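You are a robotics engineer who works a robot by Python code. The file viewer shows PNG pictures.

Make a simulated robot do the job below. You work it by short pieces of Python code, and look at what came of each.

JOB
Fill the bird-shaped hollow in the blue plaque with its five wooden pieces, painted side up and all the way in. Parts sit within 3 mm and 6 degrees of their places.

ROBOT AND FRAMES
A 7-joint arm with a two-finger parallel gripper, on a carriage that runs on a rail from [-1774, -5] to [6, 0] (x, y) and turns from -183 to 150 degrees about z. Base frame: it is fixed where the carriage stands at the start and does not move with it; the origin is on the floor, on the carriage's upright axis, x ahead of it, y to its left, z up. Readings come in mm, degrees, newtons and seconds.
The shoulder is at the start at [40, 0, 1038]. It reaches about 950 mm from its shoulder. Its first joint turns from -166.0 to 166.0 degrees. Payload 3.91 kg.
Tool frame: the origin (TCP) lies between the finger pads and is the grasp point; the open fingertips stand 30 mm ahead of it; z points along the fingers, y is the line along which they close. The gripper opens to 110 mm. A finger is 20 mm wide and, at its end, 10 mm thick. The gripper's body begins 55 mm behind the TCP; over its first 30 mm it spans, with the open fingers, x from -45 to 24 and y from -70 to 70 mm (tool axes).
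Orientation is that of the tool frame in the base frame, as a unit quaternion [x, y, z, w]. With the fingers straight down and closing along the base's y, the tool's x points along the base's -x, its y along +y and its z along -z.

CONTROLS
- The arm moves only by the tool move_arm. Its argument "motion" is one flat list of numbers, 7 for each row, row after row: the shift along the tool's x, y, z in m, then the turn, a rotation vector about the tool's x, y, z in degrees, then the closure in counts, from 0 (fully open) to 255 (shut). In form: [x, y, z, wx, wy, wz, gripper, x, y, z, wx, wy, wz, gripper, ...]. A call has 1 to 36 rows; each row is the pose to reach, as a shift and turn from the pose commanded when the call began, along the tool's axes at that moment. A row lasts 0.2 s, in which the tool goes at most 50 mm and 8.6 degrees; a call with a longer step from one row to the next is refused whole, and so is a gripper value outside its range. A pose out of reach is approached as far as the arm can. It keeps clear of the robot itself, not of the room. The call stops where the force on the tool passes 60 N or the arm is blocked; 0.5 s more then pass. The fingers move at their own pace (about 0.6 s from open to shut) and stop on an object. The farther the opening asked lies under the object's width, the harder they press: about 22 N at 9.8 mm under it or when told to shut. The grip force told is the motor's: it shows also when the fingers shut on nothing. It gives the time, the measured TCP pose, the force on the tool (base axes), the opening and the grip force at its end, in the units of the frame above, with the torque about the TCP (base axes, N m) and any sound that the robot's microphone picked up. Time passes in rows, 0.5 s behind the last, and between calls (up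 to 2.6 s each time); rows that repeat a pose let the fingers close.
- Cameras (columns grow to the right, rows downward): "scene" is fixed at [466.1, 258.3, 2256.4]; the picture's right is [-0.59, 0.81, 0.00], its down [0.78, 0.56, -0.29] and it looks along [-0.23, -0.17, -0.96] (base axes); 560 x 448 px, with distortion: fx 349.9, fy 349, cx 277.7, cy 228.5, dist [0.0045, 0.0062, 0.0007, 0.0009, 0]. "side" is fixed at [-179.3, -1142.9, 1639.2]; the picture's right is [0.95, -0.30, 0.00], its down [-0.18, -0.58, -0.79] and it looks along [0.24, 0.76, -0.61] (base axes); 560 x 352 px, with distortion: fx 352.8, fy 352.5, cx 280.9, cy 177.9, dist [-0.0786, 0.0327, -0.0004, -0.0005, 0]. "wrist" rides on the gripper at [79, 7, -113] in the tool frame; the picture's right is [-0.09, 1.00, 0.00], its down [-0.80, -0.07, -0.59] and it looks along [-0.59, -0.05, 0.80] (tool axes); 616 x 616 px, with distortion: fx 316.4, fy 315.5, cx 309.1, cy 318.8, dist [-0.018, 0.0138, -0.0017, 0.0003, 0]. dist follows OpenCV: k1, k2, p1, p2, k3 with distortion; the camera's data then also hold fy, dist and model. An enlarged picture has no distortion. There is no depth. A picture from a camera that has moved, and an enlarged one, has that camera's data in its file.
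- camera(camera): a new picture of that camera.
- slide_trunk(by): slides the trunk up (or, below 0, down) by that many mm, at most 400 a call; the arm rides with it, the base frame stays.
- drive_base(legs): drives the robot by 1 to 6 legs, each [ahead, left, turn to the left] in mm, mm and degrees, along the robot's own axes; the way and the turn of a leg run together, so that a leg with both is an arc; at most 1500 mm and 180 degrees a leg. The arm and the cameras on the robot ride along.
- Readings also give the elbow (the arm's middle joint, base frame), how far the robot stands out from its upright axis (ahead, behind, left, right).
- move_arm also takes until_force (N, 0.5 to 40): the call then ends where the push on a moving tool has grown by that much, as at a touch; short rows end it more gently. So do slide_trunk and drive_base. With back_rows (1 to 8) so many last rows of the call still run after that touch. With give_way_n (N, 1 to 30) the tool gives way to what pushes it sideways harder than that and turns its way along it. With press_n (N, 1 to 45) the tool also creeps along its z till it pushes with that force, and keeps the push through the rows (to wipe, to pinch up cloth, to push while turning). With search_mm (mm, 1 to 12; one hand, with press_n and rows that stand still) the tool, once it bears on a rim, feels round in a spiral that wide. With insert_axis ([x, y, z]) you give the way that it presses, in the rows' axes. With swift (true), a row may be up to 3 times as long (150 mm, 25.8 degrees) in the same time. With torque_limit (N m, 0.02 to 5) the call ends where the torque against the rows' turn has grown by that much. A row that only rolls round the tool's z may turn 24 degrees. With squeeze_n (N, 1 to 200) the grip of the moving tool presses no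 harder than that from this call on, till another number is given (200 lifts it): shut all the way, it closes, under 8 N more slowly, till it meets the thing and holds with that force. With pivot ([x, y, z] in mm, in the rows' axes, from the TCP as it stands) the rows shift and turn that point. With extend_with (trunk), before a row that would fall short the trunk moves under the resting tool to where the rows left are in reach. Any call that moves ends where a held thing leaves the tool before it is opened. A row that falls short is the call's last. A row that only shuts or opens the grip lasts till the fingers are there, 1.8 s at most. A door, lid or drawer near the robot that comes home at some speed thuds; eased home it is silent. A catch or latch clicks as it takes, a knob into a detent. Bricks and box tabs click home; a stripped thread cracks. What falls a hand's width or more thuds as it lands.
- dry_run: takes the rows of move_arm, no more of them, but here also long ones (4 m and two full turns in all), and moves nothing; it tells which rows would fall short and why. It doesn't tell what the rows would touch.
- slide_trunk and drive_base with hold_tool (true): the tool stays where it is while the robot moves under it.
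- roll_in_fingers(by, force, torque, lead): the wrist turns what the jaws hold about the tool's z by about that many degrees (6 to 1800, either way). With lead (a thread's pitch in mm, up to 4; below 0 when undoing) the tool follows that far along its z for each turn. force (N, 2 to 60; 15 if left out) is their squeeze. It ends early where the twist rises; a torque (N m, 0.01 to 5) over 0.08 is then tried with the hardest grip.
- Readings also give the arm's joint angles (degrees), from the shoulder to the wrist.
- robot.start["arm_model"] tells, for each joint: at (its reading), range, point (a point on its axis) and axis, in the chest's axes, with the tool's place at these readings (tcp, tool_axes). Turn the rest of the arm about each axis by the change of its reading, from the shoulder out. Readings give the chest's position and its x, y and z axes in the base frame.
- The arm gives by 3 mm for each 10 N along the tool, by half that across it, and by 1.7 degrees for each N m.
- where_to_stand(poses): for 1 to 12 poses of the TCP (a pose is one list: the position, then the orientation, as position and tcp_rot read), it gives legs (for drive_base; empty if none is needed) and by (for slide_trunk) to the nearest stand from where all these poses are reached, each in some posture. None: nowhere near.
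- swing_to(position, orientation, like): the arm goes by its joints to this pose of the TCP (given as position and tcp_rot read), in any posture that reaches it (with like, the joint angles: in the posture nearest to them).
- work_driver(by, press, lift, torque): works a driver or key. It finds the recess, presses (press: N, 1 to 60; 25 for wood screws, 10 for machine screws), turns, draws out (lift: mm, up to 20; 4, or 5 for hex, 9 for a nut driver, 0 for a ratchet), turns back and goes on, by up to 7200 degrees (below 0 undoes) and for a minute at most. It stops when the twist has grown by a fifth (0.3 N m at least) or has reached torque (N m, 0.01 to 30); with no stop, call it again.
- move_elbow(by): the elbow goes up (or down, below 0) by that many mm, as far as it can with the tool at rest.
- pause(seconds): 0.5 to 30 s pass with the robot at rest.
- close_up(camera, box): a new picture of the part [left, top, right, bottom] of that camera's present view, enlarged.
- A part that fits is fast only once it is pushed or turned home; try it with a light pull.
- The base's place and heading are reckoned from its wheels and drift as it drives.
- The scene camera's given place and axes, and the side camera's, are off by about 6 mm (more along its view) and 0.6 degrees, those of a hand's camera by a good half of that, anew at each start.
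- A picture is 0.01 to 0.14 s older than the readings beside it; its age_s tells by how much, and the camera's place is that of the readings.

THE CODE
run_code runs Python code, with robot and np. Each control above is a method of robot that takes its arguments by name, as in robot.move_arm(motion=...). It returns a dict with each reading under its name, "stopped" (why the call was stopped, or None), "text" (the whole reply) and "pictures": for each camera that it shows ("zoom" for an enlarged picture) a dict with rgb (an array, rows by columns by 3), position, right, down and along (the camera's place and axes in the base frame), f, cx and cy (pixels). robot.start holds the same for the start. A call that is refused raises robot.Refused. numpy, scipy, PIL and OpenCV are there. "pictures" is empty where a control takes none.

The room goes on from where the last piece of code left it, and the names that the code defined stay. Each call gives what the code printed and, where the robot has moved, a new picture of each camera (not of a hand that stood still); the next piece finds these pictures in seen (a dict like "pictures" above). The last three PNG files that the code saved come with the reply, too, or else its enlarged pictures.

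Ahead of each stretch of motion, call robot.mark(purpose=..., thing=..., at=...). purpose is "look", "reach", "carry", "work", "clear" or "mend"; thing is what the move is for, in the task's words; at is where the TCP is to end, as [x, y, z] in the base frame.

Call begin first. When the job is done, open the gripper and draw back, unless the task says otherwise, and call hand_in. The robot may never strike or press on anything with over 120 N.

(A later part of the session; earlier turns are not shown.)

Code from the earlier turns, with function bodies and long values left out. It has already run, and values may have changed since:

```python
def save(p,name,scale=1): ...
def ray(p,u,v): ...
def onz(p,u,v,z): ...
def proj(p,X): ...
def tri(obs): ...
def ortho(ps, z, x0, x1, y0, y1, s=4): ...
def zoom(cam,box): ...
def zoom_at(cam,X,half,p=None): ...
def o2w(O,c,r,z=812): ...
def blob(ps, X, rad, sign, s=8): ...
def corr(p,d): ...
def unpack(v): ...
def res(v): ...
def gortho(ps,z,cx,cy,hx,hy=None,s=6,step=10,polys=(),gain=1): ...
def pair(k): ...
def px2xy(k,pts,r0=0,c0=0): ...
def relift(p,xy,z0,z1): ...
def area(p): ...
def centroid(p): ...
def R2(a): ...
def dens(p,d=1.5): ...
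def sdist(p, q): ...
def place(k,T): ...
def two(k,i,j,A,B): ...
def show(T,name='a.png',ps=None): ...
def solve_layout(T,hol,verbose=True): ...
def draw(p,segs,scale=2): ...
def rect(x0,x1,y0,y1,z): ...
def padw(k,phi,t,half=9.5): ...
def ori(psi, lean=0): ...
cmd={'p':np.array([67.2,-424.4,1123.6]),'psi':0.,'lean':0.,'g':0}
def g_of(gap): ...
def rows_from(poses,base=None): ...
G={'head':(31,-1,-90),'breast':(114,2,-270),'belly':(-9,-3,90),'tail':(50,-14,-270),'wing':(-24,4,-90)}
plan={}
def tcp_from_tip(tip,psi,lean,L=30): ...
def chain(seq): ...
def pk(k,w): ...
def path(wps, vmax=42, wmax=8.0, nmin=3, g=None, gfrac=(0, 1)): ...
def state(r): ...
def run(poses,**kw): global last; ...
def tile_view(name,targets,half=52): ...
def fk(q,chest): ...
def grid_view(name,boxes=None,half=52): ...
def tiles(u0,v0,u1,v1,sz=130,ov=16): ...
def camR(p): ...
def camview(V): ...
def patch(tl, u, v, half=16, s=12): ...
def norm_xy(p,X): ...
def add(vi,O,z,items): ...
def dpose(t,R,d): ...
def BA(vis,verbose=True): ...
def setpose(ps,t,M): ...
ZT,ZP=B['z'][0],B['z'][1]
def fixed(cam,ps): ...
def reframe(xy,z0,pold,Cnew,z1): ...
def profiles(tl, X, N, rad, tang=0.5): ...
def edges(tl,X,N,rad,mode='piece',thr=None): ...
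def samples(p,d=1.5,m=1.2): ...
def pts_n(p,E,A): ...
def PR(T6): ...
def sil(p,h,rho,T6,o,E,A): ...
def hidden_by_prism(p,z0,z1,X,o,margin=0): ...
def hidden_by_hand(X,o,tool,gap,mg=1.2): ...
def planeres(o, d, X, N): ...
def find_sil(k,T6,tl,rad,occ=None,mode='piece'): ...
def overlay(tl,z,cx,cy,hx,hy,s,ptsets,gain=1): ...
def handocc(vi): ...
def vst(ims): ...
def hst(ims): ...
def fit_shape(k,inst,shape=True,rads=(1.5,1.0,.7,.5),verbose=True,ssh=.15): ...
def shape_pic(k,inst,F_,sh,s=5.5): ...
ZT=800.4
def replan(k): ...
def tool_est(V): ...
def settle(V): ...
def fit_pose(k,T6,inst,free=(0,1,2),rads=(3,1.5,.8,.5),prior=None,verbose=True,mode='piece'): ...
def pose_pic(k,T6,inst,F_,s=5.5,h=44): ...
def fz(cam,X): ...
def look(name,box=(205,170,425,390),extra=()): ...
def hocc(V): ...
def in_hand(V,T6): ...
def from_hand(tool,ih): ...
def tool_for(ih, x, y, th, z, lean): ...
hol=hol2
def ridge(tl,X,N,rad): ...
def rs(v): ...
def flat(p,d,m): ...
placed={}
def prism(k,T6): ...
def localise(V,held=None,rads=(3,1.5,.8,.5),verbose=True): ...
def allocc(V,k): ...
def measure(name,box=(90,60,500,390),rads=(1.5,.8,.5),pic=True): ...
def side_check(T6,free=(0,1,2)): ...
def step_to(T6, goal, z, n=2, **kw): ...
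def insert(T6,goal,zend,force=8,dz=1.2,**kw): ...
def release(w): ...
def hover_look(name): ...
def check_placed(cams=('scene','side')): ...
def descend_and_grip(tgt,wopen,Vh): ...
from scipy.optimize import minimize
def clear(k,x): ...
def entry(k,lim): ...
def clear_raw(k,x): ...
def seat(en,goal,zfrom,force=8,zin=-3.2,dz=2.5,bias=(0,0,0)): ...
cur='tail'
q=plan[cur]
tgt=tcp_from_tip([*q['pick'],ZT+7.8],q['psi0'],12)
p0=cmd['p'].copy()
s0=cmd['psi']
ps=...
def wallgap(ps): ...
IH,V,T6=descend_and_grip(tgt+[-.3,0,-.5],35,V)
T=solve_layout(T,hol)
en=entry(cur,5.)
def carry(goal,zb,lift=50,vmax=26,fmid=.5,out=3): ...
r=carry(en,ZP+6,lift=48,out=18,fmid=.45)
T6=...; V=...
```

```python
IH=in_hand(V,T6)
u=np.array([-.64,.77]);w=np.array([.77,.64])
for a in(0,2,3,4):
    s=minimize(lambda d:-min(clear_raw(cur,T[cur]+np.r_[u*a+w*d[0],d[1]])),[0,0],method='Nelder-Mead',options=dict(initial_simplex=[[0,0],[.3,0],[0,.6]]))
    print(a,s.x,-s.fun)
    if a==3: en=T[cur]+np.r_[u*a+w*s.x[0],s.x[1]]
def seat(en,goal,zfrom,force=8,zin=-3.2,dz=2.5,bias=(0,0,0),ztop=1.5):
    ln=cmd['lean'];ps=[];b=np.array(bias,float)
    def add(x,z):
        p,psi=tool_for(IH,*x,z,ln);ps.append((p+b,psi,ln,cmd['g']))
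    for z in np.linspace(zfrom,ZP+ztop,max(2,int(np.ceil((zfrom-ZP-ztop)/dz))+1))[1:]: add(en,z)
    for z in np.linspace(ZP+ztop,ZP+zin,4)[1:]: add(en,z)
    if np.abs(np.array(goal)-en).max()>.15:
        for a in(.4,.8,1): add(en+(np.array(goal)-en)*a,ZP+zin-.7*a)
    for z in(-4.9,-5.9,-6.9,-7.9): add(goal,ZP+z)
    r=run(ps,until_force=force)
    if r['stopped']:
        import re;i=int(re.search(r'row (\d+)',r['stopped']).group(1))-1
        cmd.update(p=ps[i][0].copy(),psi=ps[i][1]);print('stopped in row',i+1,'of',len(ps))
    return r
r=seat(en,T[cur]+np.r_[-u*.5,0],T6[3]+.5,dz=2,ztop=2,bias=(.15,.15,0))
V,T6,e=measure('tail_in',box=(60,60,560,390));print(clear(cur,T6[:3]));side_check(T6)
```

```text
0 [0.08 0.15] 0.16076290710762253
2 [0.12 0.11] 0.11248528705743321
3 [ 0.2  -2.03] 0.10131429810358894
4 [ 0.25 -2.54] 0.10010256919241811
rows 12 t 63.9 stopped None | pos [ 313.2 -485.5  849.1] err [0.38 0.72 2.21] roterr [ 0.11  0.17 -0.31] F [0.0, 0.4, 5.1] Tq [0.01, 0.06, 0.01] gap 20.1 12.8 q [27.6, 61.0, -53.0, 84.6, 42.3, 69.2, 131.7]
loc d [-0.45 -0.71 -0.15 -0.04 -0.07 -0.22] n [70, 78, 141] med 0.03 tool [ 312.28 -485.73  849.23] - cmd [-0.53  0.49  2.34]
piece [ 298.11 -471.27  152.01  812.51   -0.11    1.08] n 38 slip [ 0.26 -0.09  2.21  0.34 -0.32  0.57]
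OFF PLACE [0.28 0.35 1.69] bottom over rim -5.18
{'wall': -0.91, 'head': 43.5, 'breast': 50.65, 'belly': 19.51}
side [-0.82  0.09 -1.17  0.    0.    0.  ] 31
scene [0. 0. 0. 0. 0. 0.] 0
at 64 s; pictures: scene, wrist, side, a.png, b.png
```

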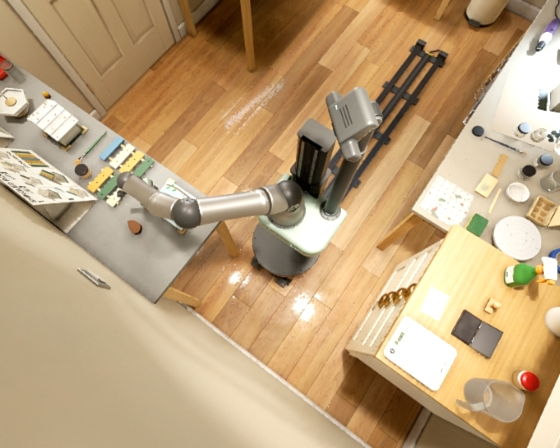

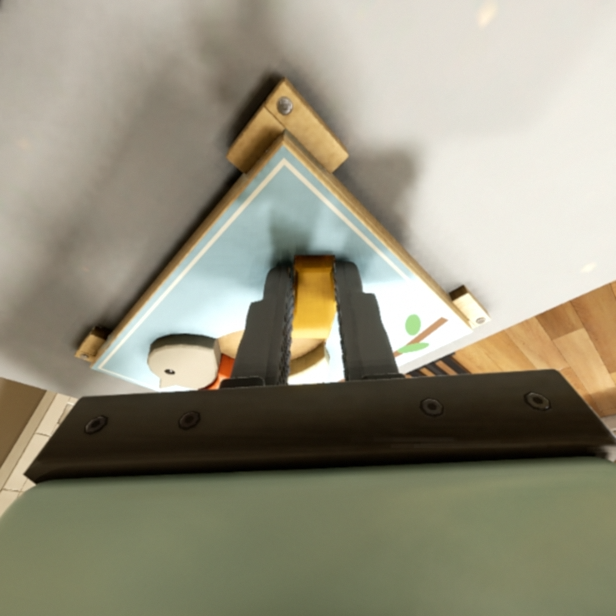

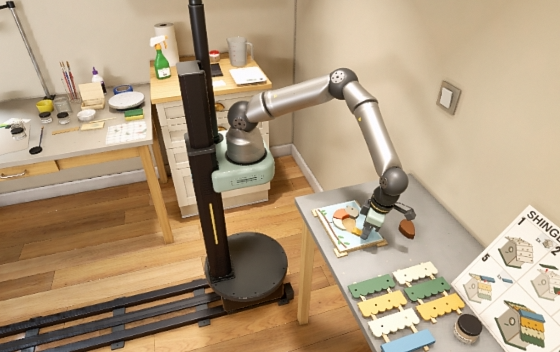

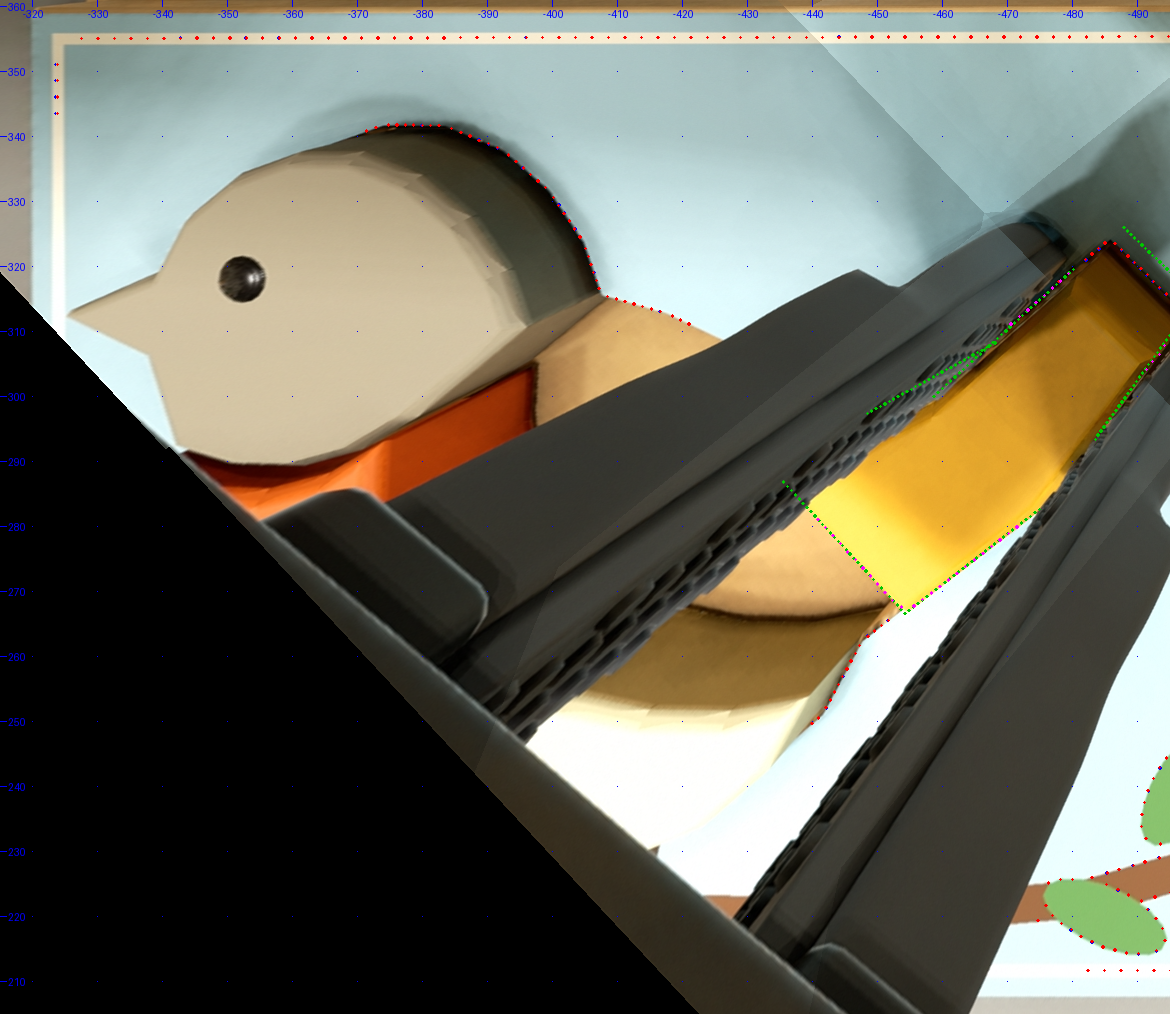

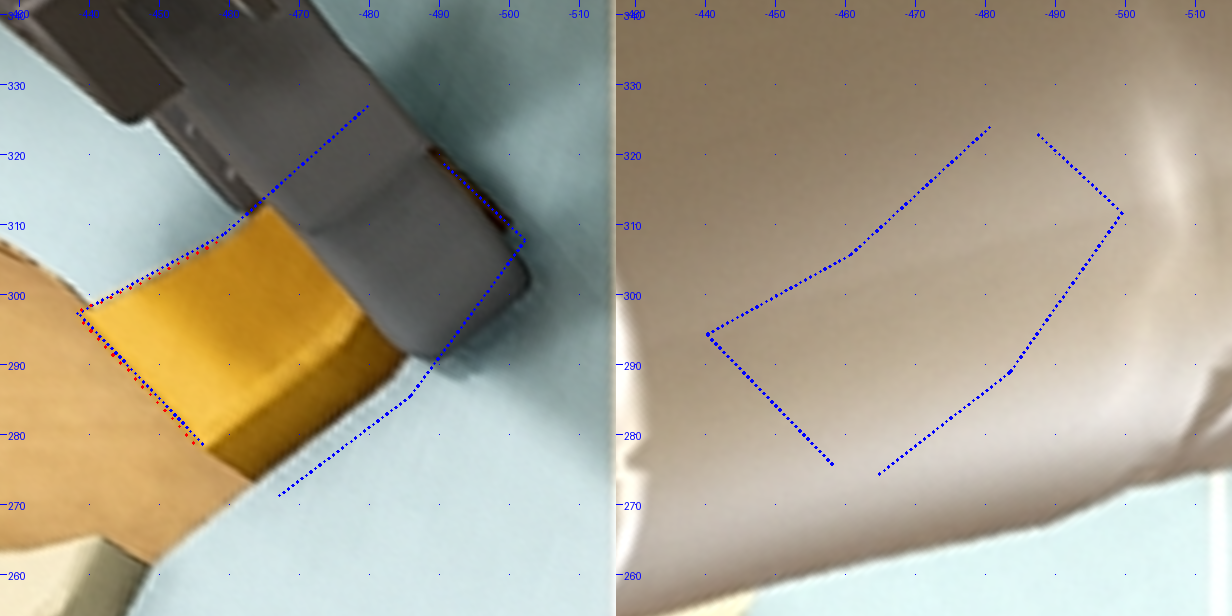

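```python
robot.mark(purpose='carry',thing='tail piece',at=[float(x) for x in cmd['p']+np.r_[-u*1.3,1.7]])
p0=cmd['p'].copy()
r=run([(p0+np.r_[-u*.6,1.3],cmd['psi'],12,255),(p0+np.r_[-u*1.3,1.7],cmd['psi'],12,255)])
placed['tail']=np.r_[T['tail']+np.r_[-u*.2,0],ZP-5.3,0,0]
release(29)
cur='wing';replan(cur);q=plan[cur];tgt=tcp_from_tip([*q['pick'],ZT+15.8],q['psi0'],0)
p0=cmd['p'].copy();s0=cmd['psi']
ps=path([(p0+[0,0,24],s0,12),((p0+tgt)/2+[0,0,46],s0+(q['psi0']-s0)*.55,5),(tgt+[-4,0,32],q['psi0'],0),(tgt+[0,0,18],q['psi0'],0)],vmax=30,g=g_of(66),gfrac=(.25,.85))
print(robot.dry_run(motion=rows_from(ps))['text'],wallgap(ps))
robot.mark(purpose='reach',thing='wing piece',at=[float(x) for x in tgt])
r=run(ps)
V,T6,F_=hover_look('wing_hover')
tls=check_placed()
```

```text
rows 2 t 64.7 stopped None | pos [ 312.6 -487.2  850.3] err [-1.05  0.02  1.71] roterr [0.17 0.25 0.06] F [-2.5, 3.5, 2.7] Tq [0.09, 0.1, -0.09] gap 20.1 13.1 q [27.7, 61.1, -52.9, 84.3, 42.2, 69.4, 131.7]
rows 1 t 65.7 stopped None | pos [ 312.7 -486.9  850.4] err [-0.95  0.32  1.81] roterr [0.17 0.25 0.06] F [-1.1, -0.7, 0.6] Tq [0.03, 0.02, 0.01] gap 29.0 0.0 q [27.6, 61.0, -52.9, 84.5, 42.2, 69.2, 131.6]
wing {'w': np.float64(46.01418919558053), 'gl': array([0.02, 4.05]), 'place': array([ 286.16, -417.49]), 'pick': array([ 463.  , -490.77]), 'psi1': -114, 'psi0': np.float64(-99.4345952540879), 'lean': 0} [0.1 9.5] [0.8 7.4]
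every row is in reach 124.01621146875357
rows 19 t 70.0 stopped None | pos [ 463.  -489.1  865.5] err [0.   1.67 1.3 ] roterr [ 0.19  0.31 -0.13] F [0.0, 0.5, 1.4] Tq [-0.01, -0.02, 0.0] gap 65.2 0.1 q [35.4, 55.5, -25.0, 70.0, 23.7, 59.6, 36.9]
tool est [ 463.29 -489.79  866.18] - cmd [0.29 0.98 1.98]
wing pose [ 462.29 -493.86   -0.15  801.36    0.      0.  ] n [109] med 0.59
vs expected [-0.67  0.95 -0.    0.29  0.    0.  ]
at 70 s; pictures: scene, wrist, side, a.png, b.png
```

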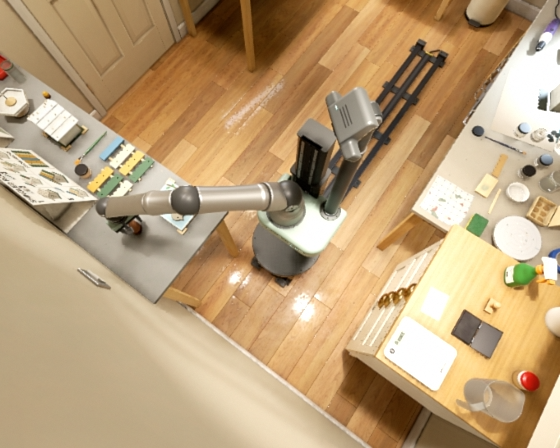

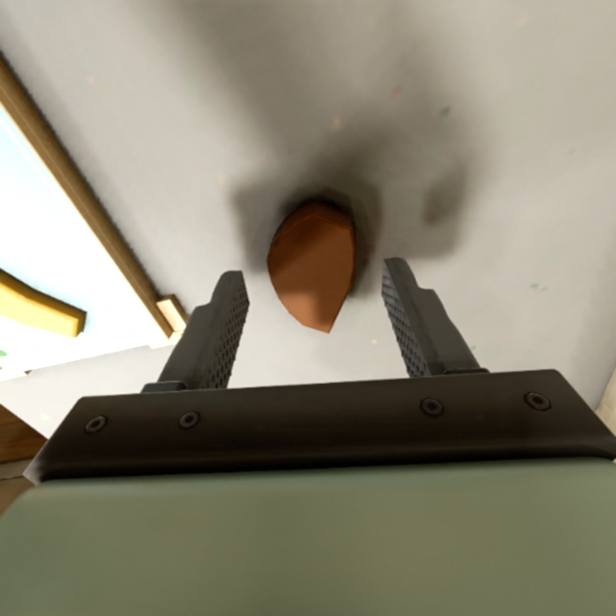

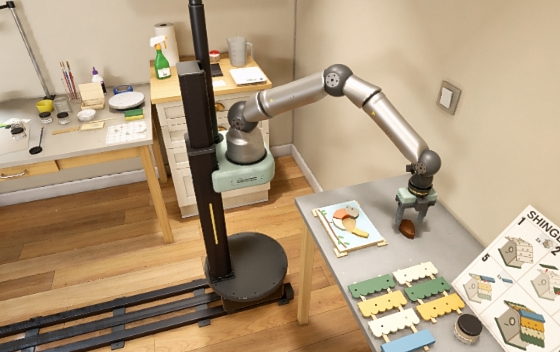

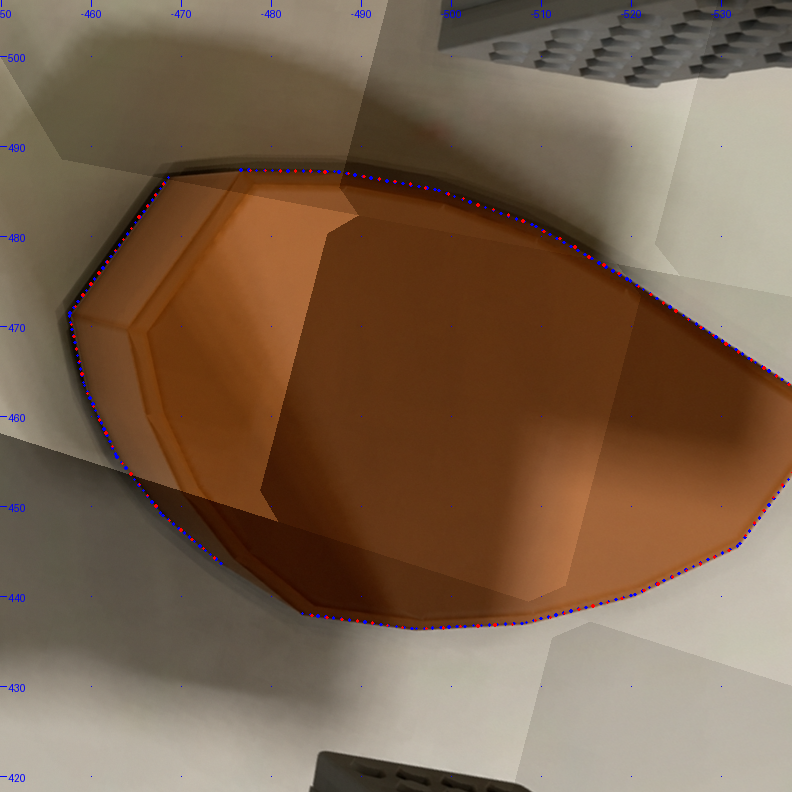

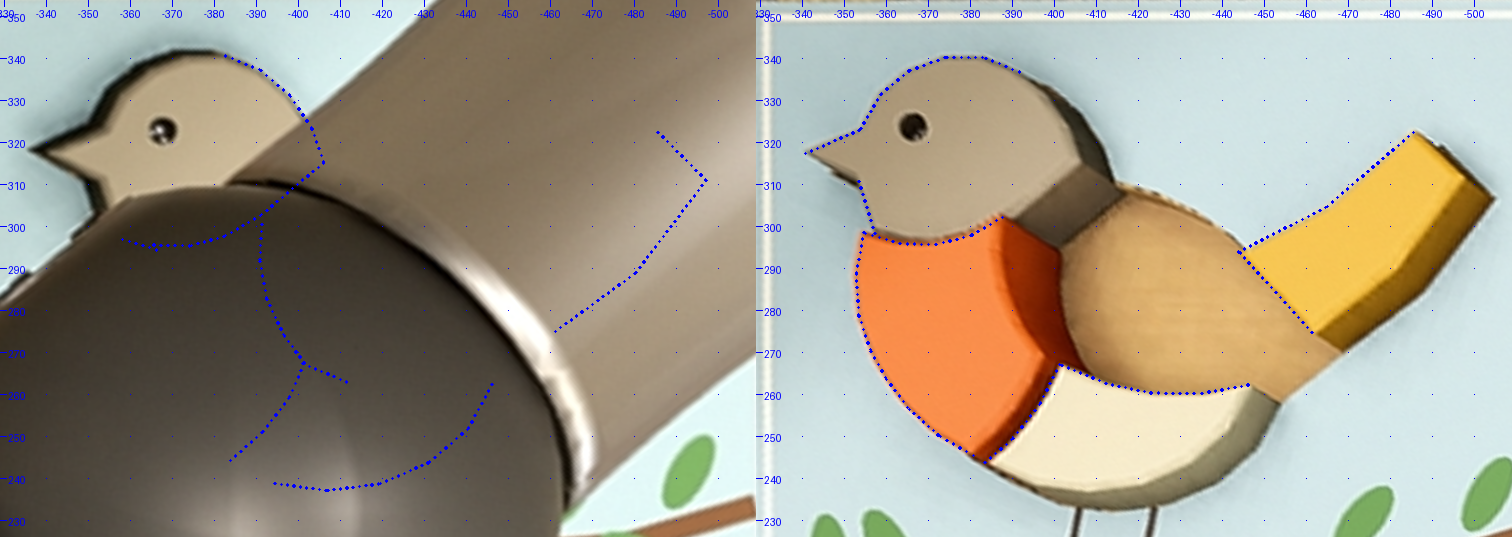

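```python
G['wing']=(-24,-.8,-90);replan('wing');q=plan['wing']
n=np.array([np.cos(np.radians(-24)),np.sin(np.radians(-24))]);e_=np.array([-n[1],n[0]])
fing=np.array([q['place']-n*a+e_*b for a,b in((23,-10),(23,10),(39,10),(39,-10))])
print('finger to breast',sdist(place('breast',placed['breast'][:3]),dens(fing)).min())
tgt=tcp_from_tip([*q['pick'],800.9+15.6],q['psi0'],0)+[-.4,.4,0]
robot.mark(purpose='reach',thing='wing piece',at=[float(x) for x in tgt])
IH,V,T6=descend_and_grip(tgt,58,V);print(IH and IH[0])
```

```text
wing {'w': np.float64(45.85455545632023), 'gl': array([-0.75, -0.69]), 'place': array([ 284.21, -421.88]), 'pick': array([ 462.21, -495.5 ]), 'psi1': -114, 'psi0': np.float64(-99.4345952540879), 'lean': 0} [4.7 9.3] [2.8 9.3]
finger to breast 3.3975277669178223
rows 4 t 71.2 stopped None | pos [ 462.6 -495.3  848. ] err [ 0.79 -0.2   1.5 ] roterr [0.17 0.15 0.03] F [-0.4, 0.6, 0.4] Tq [0.01, 0.03, 0.01] gap 58.1 0.1 q [36.3, 57.4, -24.4, 69.2, 24.1, 58.5, 36.2]
tool est [ 462.36 -495.05  848.01] - cmd [0.54 0.06 1.51]
wing pose [ 462.7  -493.86   -0.26  801.15    0.      0.  ] n [109] med 0.56
vs expected [-0.26  0.96 -0.11  0.08  0.    0.  ] tips above piece bottom 16.856476370771816 tip vs grip point [ 0.33 -0.41]
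wing h 22.02 rho 1.49 pose [ 462.59 -494.38   -0.06  801.75    0.      0.  ] shifts [-0.3   0.58  0.14  0.7   0.48 -0.07 -0.32 -1.22] n [110, 110, 110, 110] med 0.24129810329368878 area -2428.357915056782
wing pose [ 462.71 -493.74   -0.09  801.63    0.      0.  ] n [110] med 0.06
rows 2 t 72.1 stopped None | pos [ 462.6 -495.3  847.8] err [ 0.79 -0.2   1.3 ] roterr [ 0.17  0.15 -0.06] F [-0.1, -0.2, -1.5] Tq [-0.02, 0.0, -0.02] gap 45.2 14.6 q [36.3, 57.4, -24.4, 69.2, 24.1, 58.5, 36.2]
tool est [ 462.34 -495.04  847.86] - cmd [0.53 0.07 1.36]
wing pose [ 463.09 -493.98   -0.43  801.74    0.      0.  ] n [97] med 0.16
[ 1.04  0.7  46.12]
at 72 s; pictures: scene, wrist, side, a.png
```

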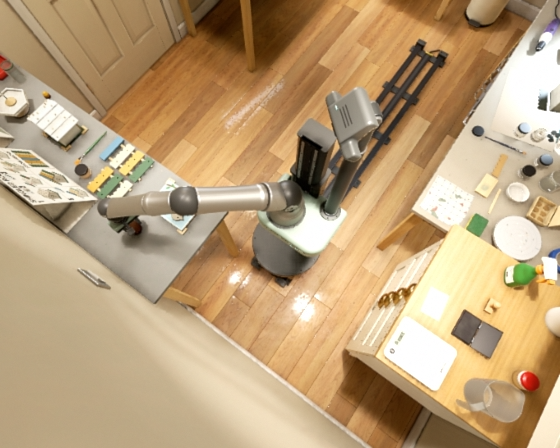

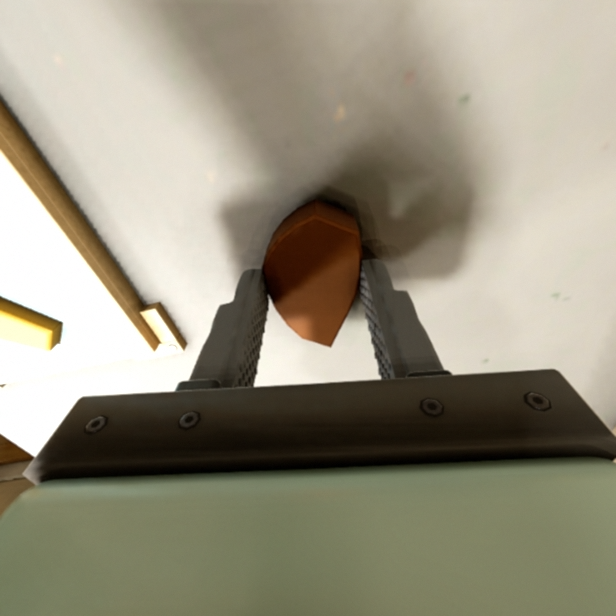

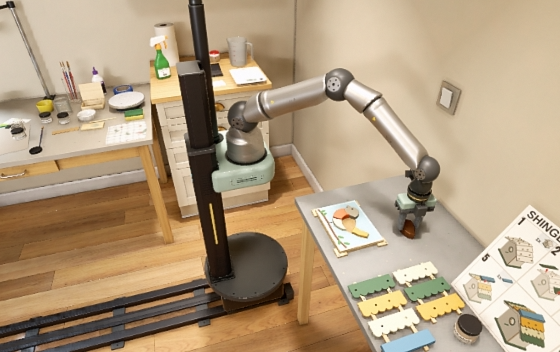

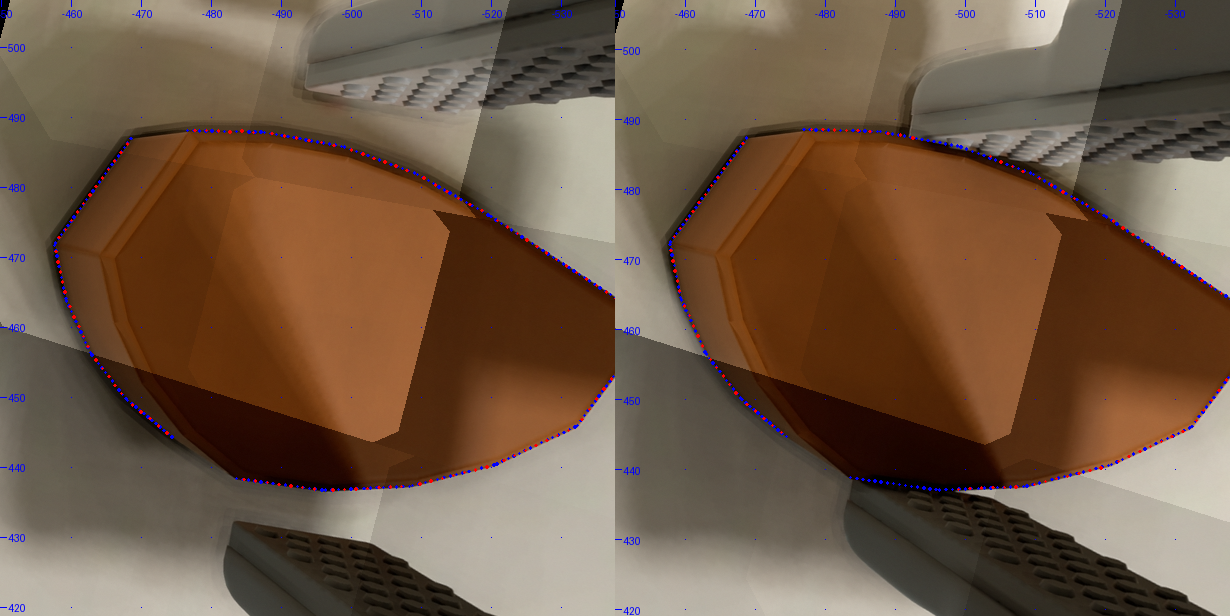

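```python
T=solve_layout(T,hol)
sdv=fixed('side',[zoom('side',[300,197,393,256])])
def placed_occ(k,V=None,held=None):
    def f(X,o,s):
        h=np.zeros(len(X),bool) if V is None else hidden_by_hand(X,o,V['tool'],V['r']['finger_gap'])
        for j,x in list(placed.items())+([held] if held else []):
            if j!=k: h|=hidden_by_prism(*prism(j,x),X,o,.3)
        a=(ZP-X[:,2])/(o[2]-X[:,2]);h|=(a>0)&(sdist(hol,X[:,:2]+(o[:2]-X[:,:2])*a[:,None])>-1.5)
        return h
    return f
for k in placed:
    Tn=np.r_[placed[k][:3],ZP-5.3,0,0];T7,F_=fit_pose(k,Tn,[(sdv,placed_occ(k),.2)],rads=(.8,.5),verbose=False)
    d=lambda a:np.r_[a[:2]-T[k][:2],(a[2]-T[k][2]+180)%360-180];print(k,'side',d(T7),'kept',d(placed[k]))
en=entry(cur,1.);print('entry',en-T[cur],clear(cur,en),'place',clear(cur,T[cur]))
r=carry(T[cur],ZP+15.5,lift=36,out=3)
if r:
    V,T6,e=measure('wing_over',box=(60,0,560,390));side_check(T6)
    for k in placed:
        Tn=np.r_[placed[k][:3],ZP-5.3,0,0];T7,F_=fit_pose(k,Tn,[(V['c'],placed_occ(k,V,(cur,T6)),.08)],rads=(.8,.5),verbose=False,prior=np.array([.3,.3,.6,1,1,1]))
        print(k,'wrist',np.r_[T7[:2]-T[k][:2],(T7[2]-T[k][2]+180)%360-180],len(F_[0]['E']))
```

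```text
gaps [1.16 0.86] rms 0.0925911932488755
head side [0.4  0.53 0.54] kept [0.22 0.33 0.22]
breast side [ 0.89  0.94 -0.83] kept [ 0.22  0.65 -0.04]
belly side [ 0.2  -0.04 -0.42] kept [-0.32 -0.25  0.39]
tail side [-0.25  0.04  0.29] kept [ 0.15 -0.19  0.03]
entry [-0.06  0.7   0.26] {'wall': 0.69, 'head': 0.74, 'breast': 0.69, 'belly': 0.72, 'tail': 1.53} place {'wall': 0.26, 'head': 1.09, 'breast': 1.36, 'belly': 0.99, 'tail': 1.12}
[ 284.01 -422.06  879.31] -113.64316372406824
11 every row is in reach wall gap 125.52280379557749
rows 11 t 74.7 stopped None | pos [ 282.3 -422.9  878.5] err [-1.71 -0.84 -0.81] roterr [0.13 0.22 0.13] F [0.0, -0.1, -0.3] Tq [-0.04, -0.03, -0.02] gap 45.2 14.1 q [35.9, 35.7, -31.0, 109.4, 26.4, 42.3, 31.5]
loc d [ 0.04  0.11  0.16 -0.02 -0.04 -0.26] n [196, 33, 155] med 0.02 tool [ 281.22 -422.83  878.8 ] - cmd [-2.78 -0.76 -0.51]
piece [ 282.13 -422.07  -14.64  832.53   -0.14   -0.05] n 97 slip [-0.03  0.    0.14 -0.14 -0.04 -0.11]
OFF PLACE [-2.94 -0.67 -0.05] bottom over rim 14.84
side [ 0.   -0.5  -0.27  0.    0.    0.  ] 92
scene [-0.    0.24 -1.95  0.    0.    0.  ] 48
head wrist [0.31 0.43 0.16] 96
breast wrist [-0.1   0.32  0.14] 66
belly wrist [ 0.08 -0.29  0.14] 15
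tail wrist [0.43 0.03 1.1 ] 9
at 75 s; pictures: scene, wrist, side, a.png, b.png
```

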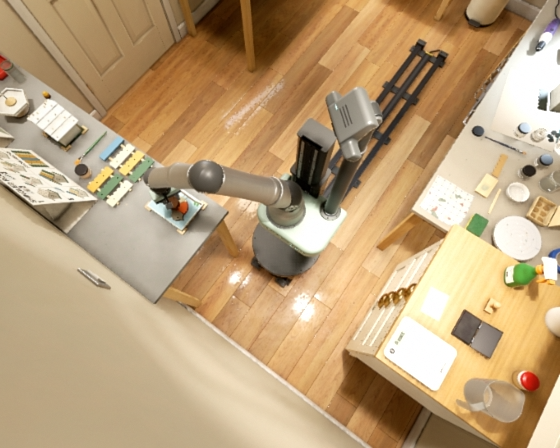

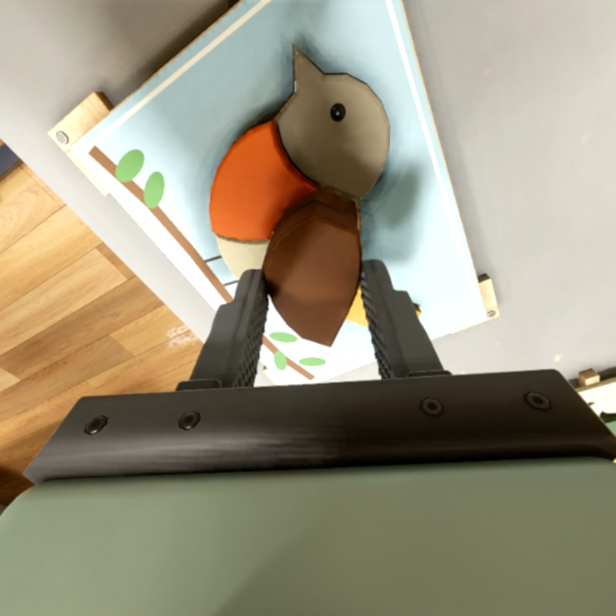

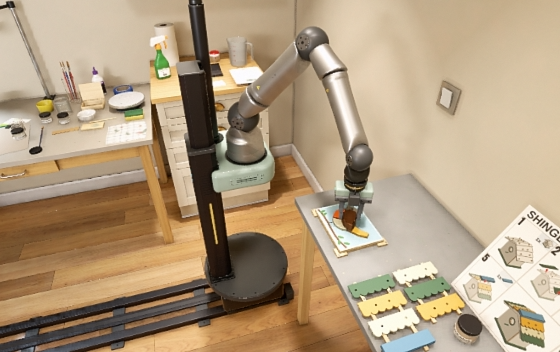

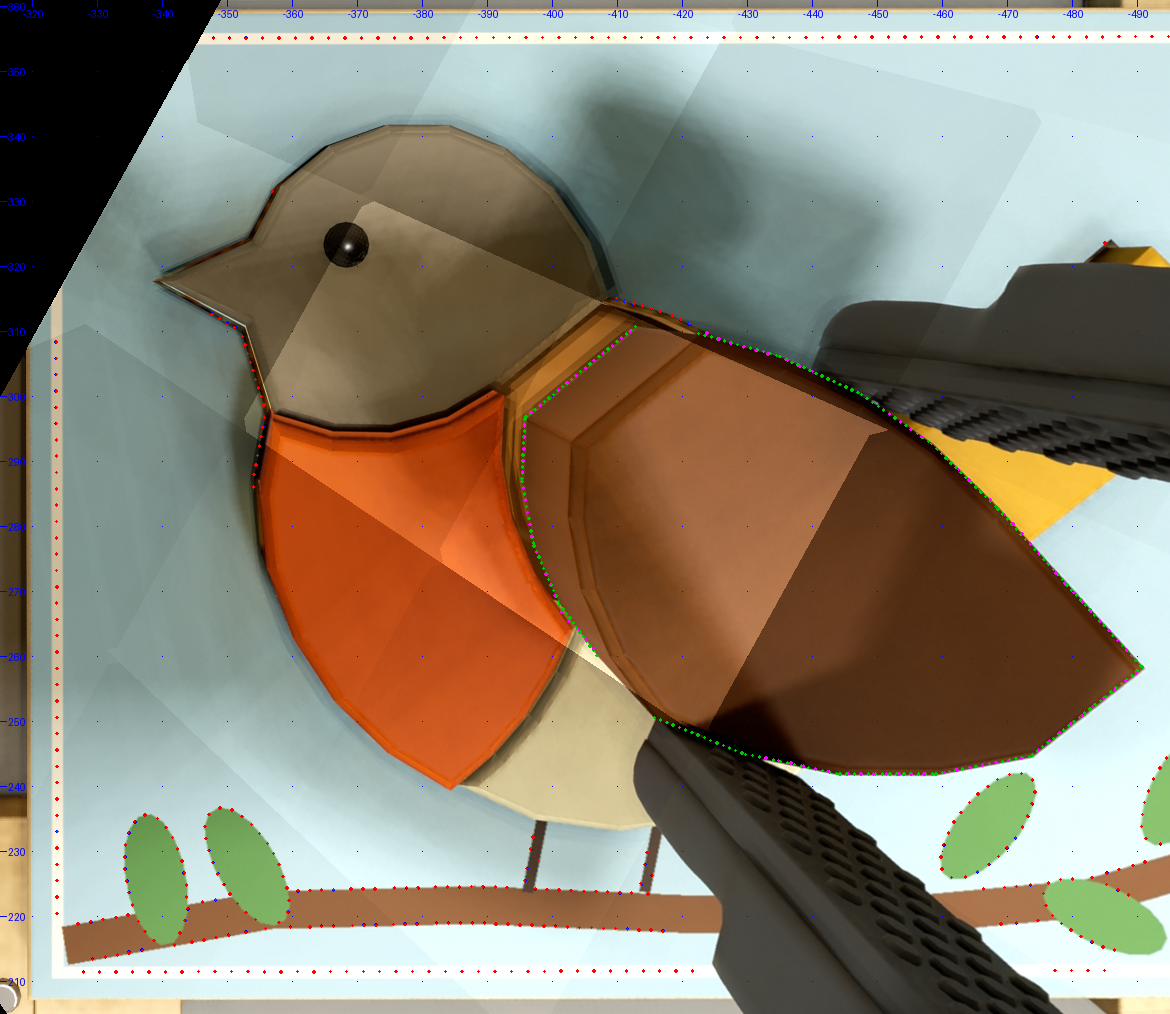

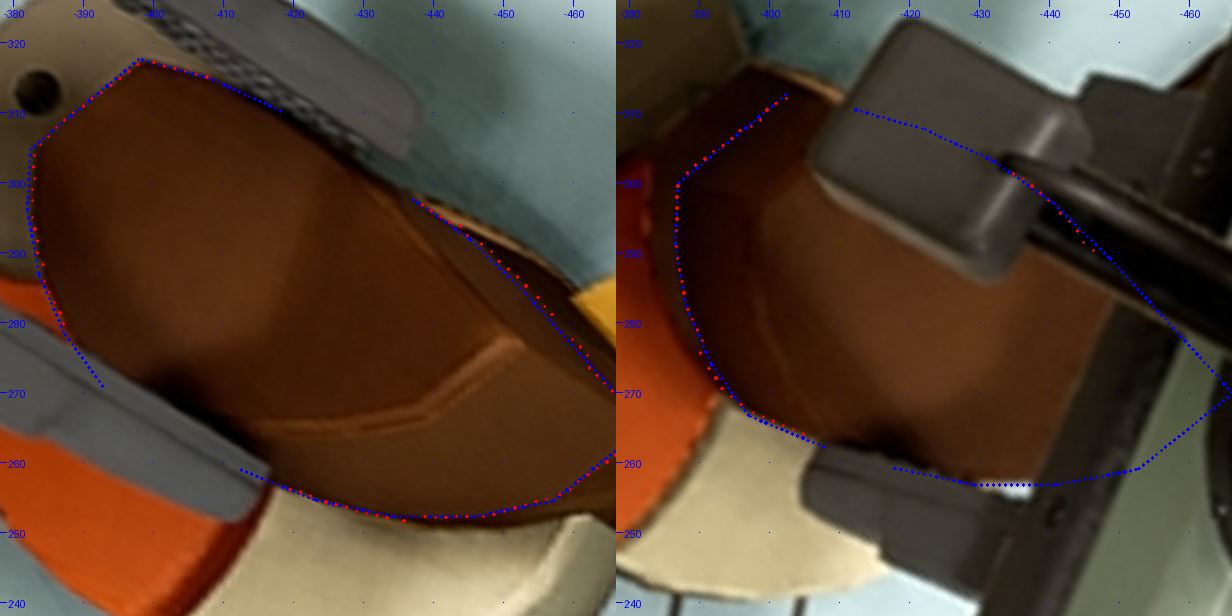

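```python
Th=T6+[-.1,-.3,0,-.5,0,0];IH=in_hand(V,Th);goal=T[cur]+[.1,.4,.1]
p1,psi=tool_for(IH,*goal,ZP+12.6,0);p0=cmd['p'].copy()
r=run([(np.r_[p1[:2],p0[2]+(p1[2]-p0[2])*a],psi,0,255) for a in(.35,.7,1)],until_force=6)
V=grid_view('wing_rim',tiles(60,0,560,390,sz=135,ov=20));localise(V,(cur,IH));T6=from_hand(V['tool'],IH)
print('off',T6[:3]-goal,'bottom over rim',T6[3]-ZP,clear(cur,T6[:3]));side_check(T6)
```

```text
rows 3 t 75.6 stopped None | pos [ 283.1 -421.9  877.2] err [-1.14 -0.54  0.15] roterr [0.1  0.06 0.18] F [0.8, 0.4, -0.2] Tq [0.01, 0.0, 0.05] gap 45.2 14.3 q [35.7, 35.9, -30.9, 109.3, 26.5, 42.1, 31.6]
loc d [-0.18  0.02 -0.26  0.04  0.04 -0.3 ] n [180, 29, 151] med 0.09 tool [ 283.34 -422.03  876.95] - cmd [-0.9  -0.67 -0.11]
off [-1.03 -0.57 -0.14] bottom over rim 12.493223446244087 {'wall': -0.58, 'head': 1.91, 'breast': 0.97, 'belly': 0.05, 'tail': 1.64}
side [ 0.4   0.26 -0.27  0.    0.    0.  ] 93
scene [-0.02  0.34 -1.87  0.    0.    0.  ] 48
at 76 s; pictures: scene, wrist, side, b.png
```

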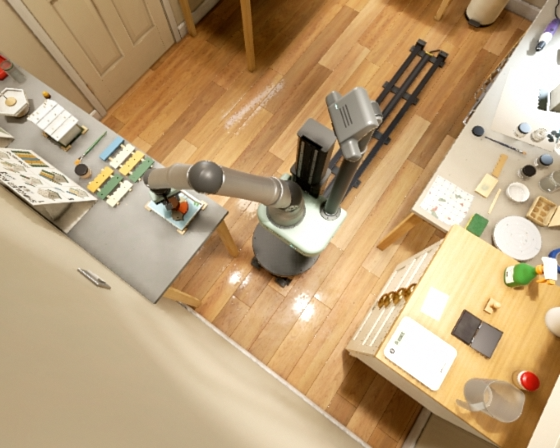

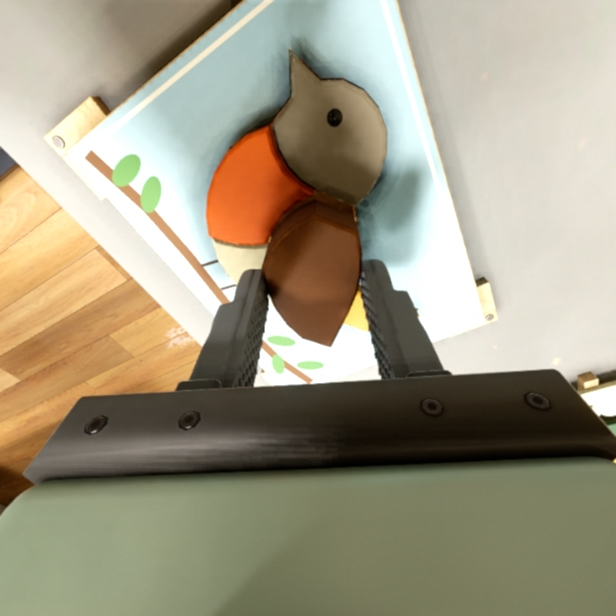

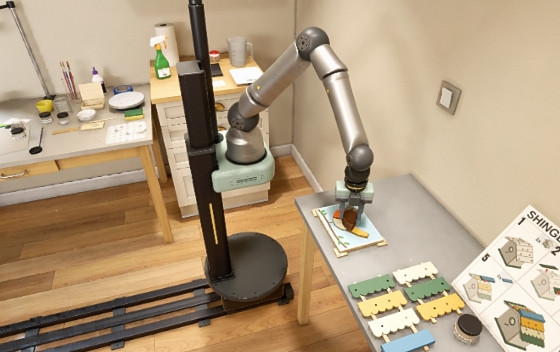

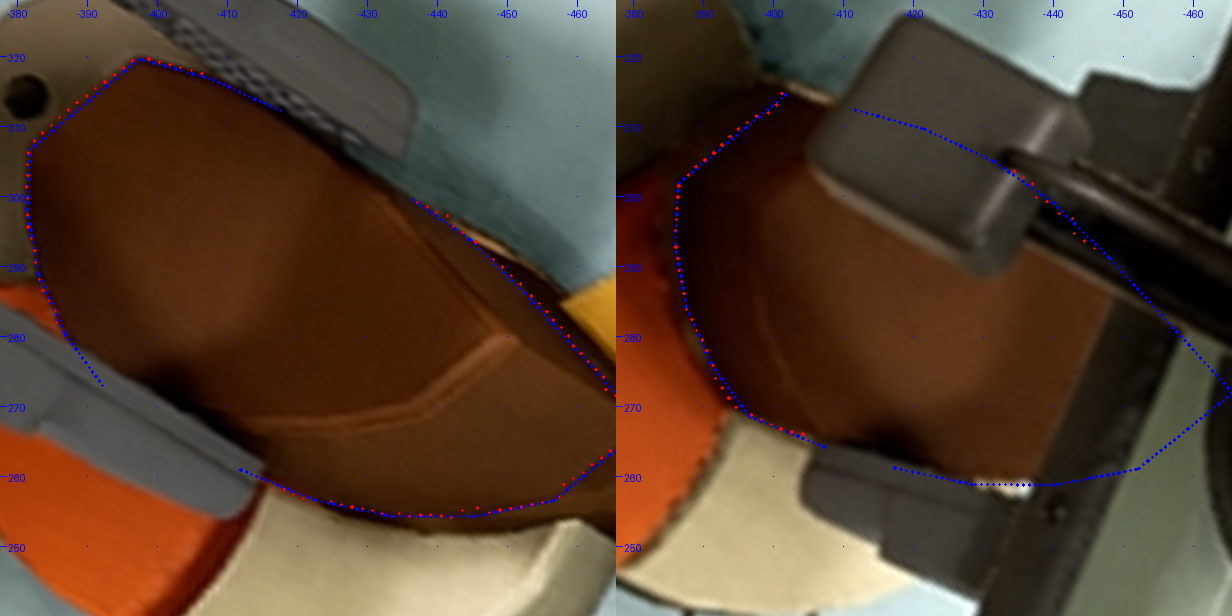

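```python
r=seat(goal,goal,T6[3],dz=1.6,ztop=1.5,bias=(.55,.3,0))
V,T6,e=measure('wing_in',box=(60,0,560,390));print(clear(cur,T6[:3]));side_check(T6)
```

```text
rows 14 t 79.2 stopped stopped in row 14: the force on the tool changed by as much as was asked; the commanded pose now lies on the row's line, as far along as the tool got | pos [ 284.7 -421.4  859.9] err [-0.09 -0.34  3.35] roterr [0.25 0.03 0.18] F [-0.7, 0.3, 1.2] Tq [0.01, 0.02, 0.0] gap 45.2 14.1 q [36.5, 37.6, -29.6, 109.7, 27.8, 40.1, 30.8]
clock: 79.2
position: [284.7, -421.4, 859.9]
tcp_rot: [0.836, 0.548, 0.001, -0.002]
contact_force: [-0.7, 0.3, 1.2]
ft_torque: [0.01, 0.02, 0.0]
finger_gap: 45.2
finger_force: 14.1
joint angles: [36.5, 37.6, -29.6, 109.7, 27.8, 40.1, 30.8]
elbow: [238.5, -168.7, 1320.3]
joints allow a turn about the tool's z of: [170.0, -280.0]
trunk travel left (down, up): [-483.0, 107.0]
robot x, y, heading: [1.1, 0.6, 0.0]
stands out: [346.0, 1985.0, 232.0, 472.0]
chest position: [0.0, -0.8, 1039.2]
chest axes: [[1.0, 0.0, 0.0], [0.0, 1.0, 0.0], [0.0, 0.0, 1.0]]
stopped in row 14: the force on the tool changed by as much as was asked; the commanded pose now lies on the row's line, as far along as the tool got
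stopped in row 14 of 14
loc d [ 0.17  0.14 -0.14 -0.03  0.03 -0.3 ] n [144, 28, 143] med 0.19 tool [ 284.56 -420.86  859.69] - cmd [-0.23  0.21  3.14]
piece [ 285.33 -420.37  -14.65  813.26    0.23   -0.02] n 64 slip [-0.05 -0.02 -0.    0.33  0.32  0.05]
OFF PLACE [ 0.27  1.02 -0.06] bottom over rim -4.43
{'wall': 0.44, 'head': 0.23, 'breast': 0.49, 'belly': 0.95, 'tail': 1.74}
side [ 0.15  0.15 -0.27  0.    0.    0.  ] 35
scene [1.1  1.7  1.99 0.   0.   0.  ] 14
at 79 s; pictures: scene, wrist, side, a.png, b.png
```

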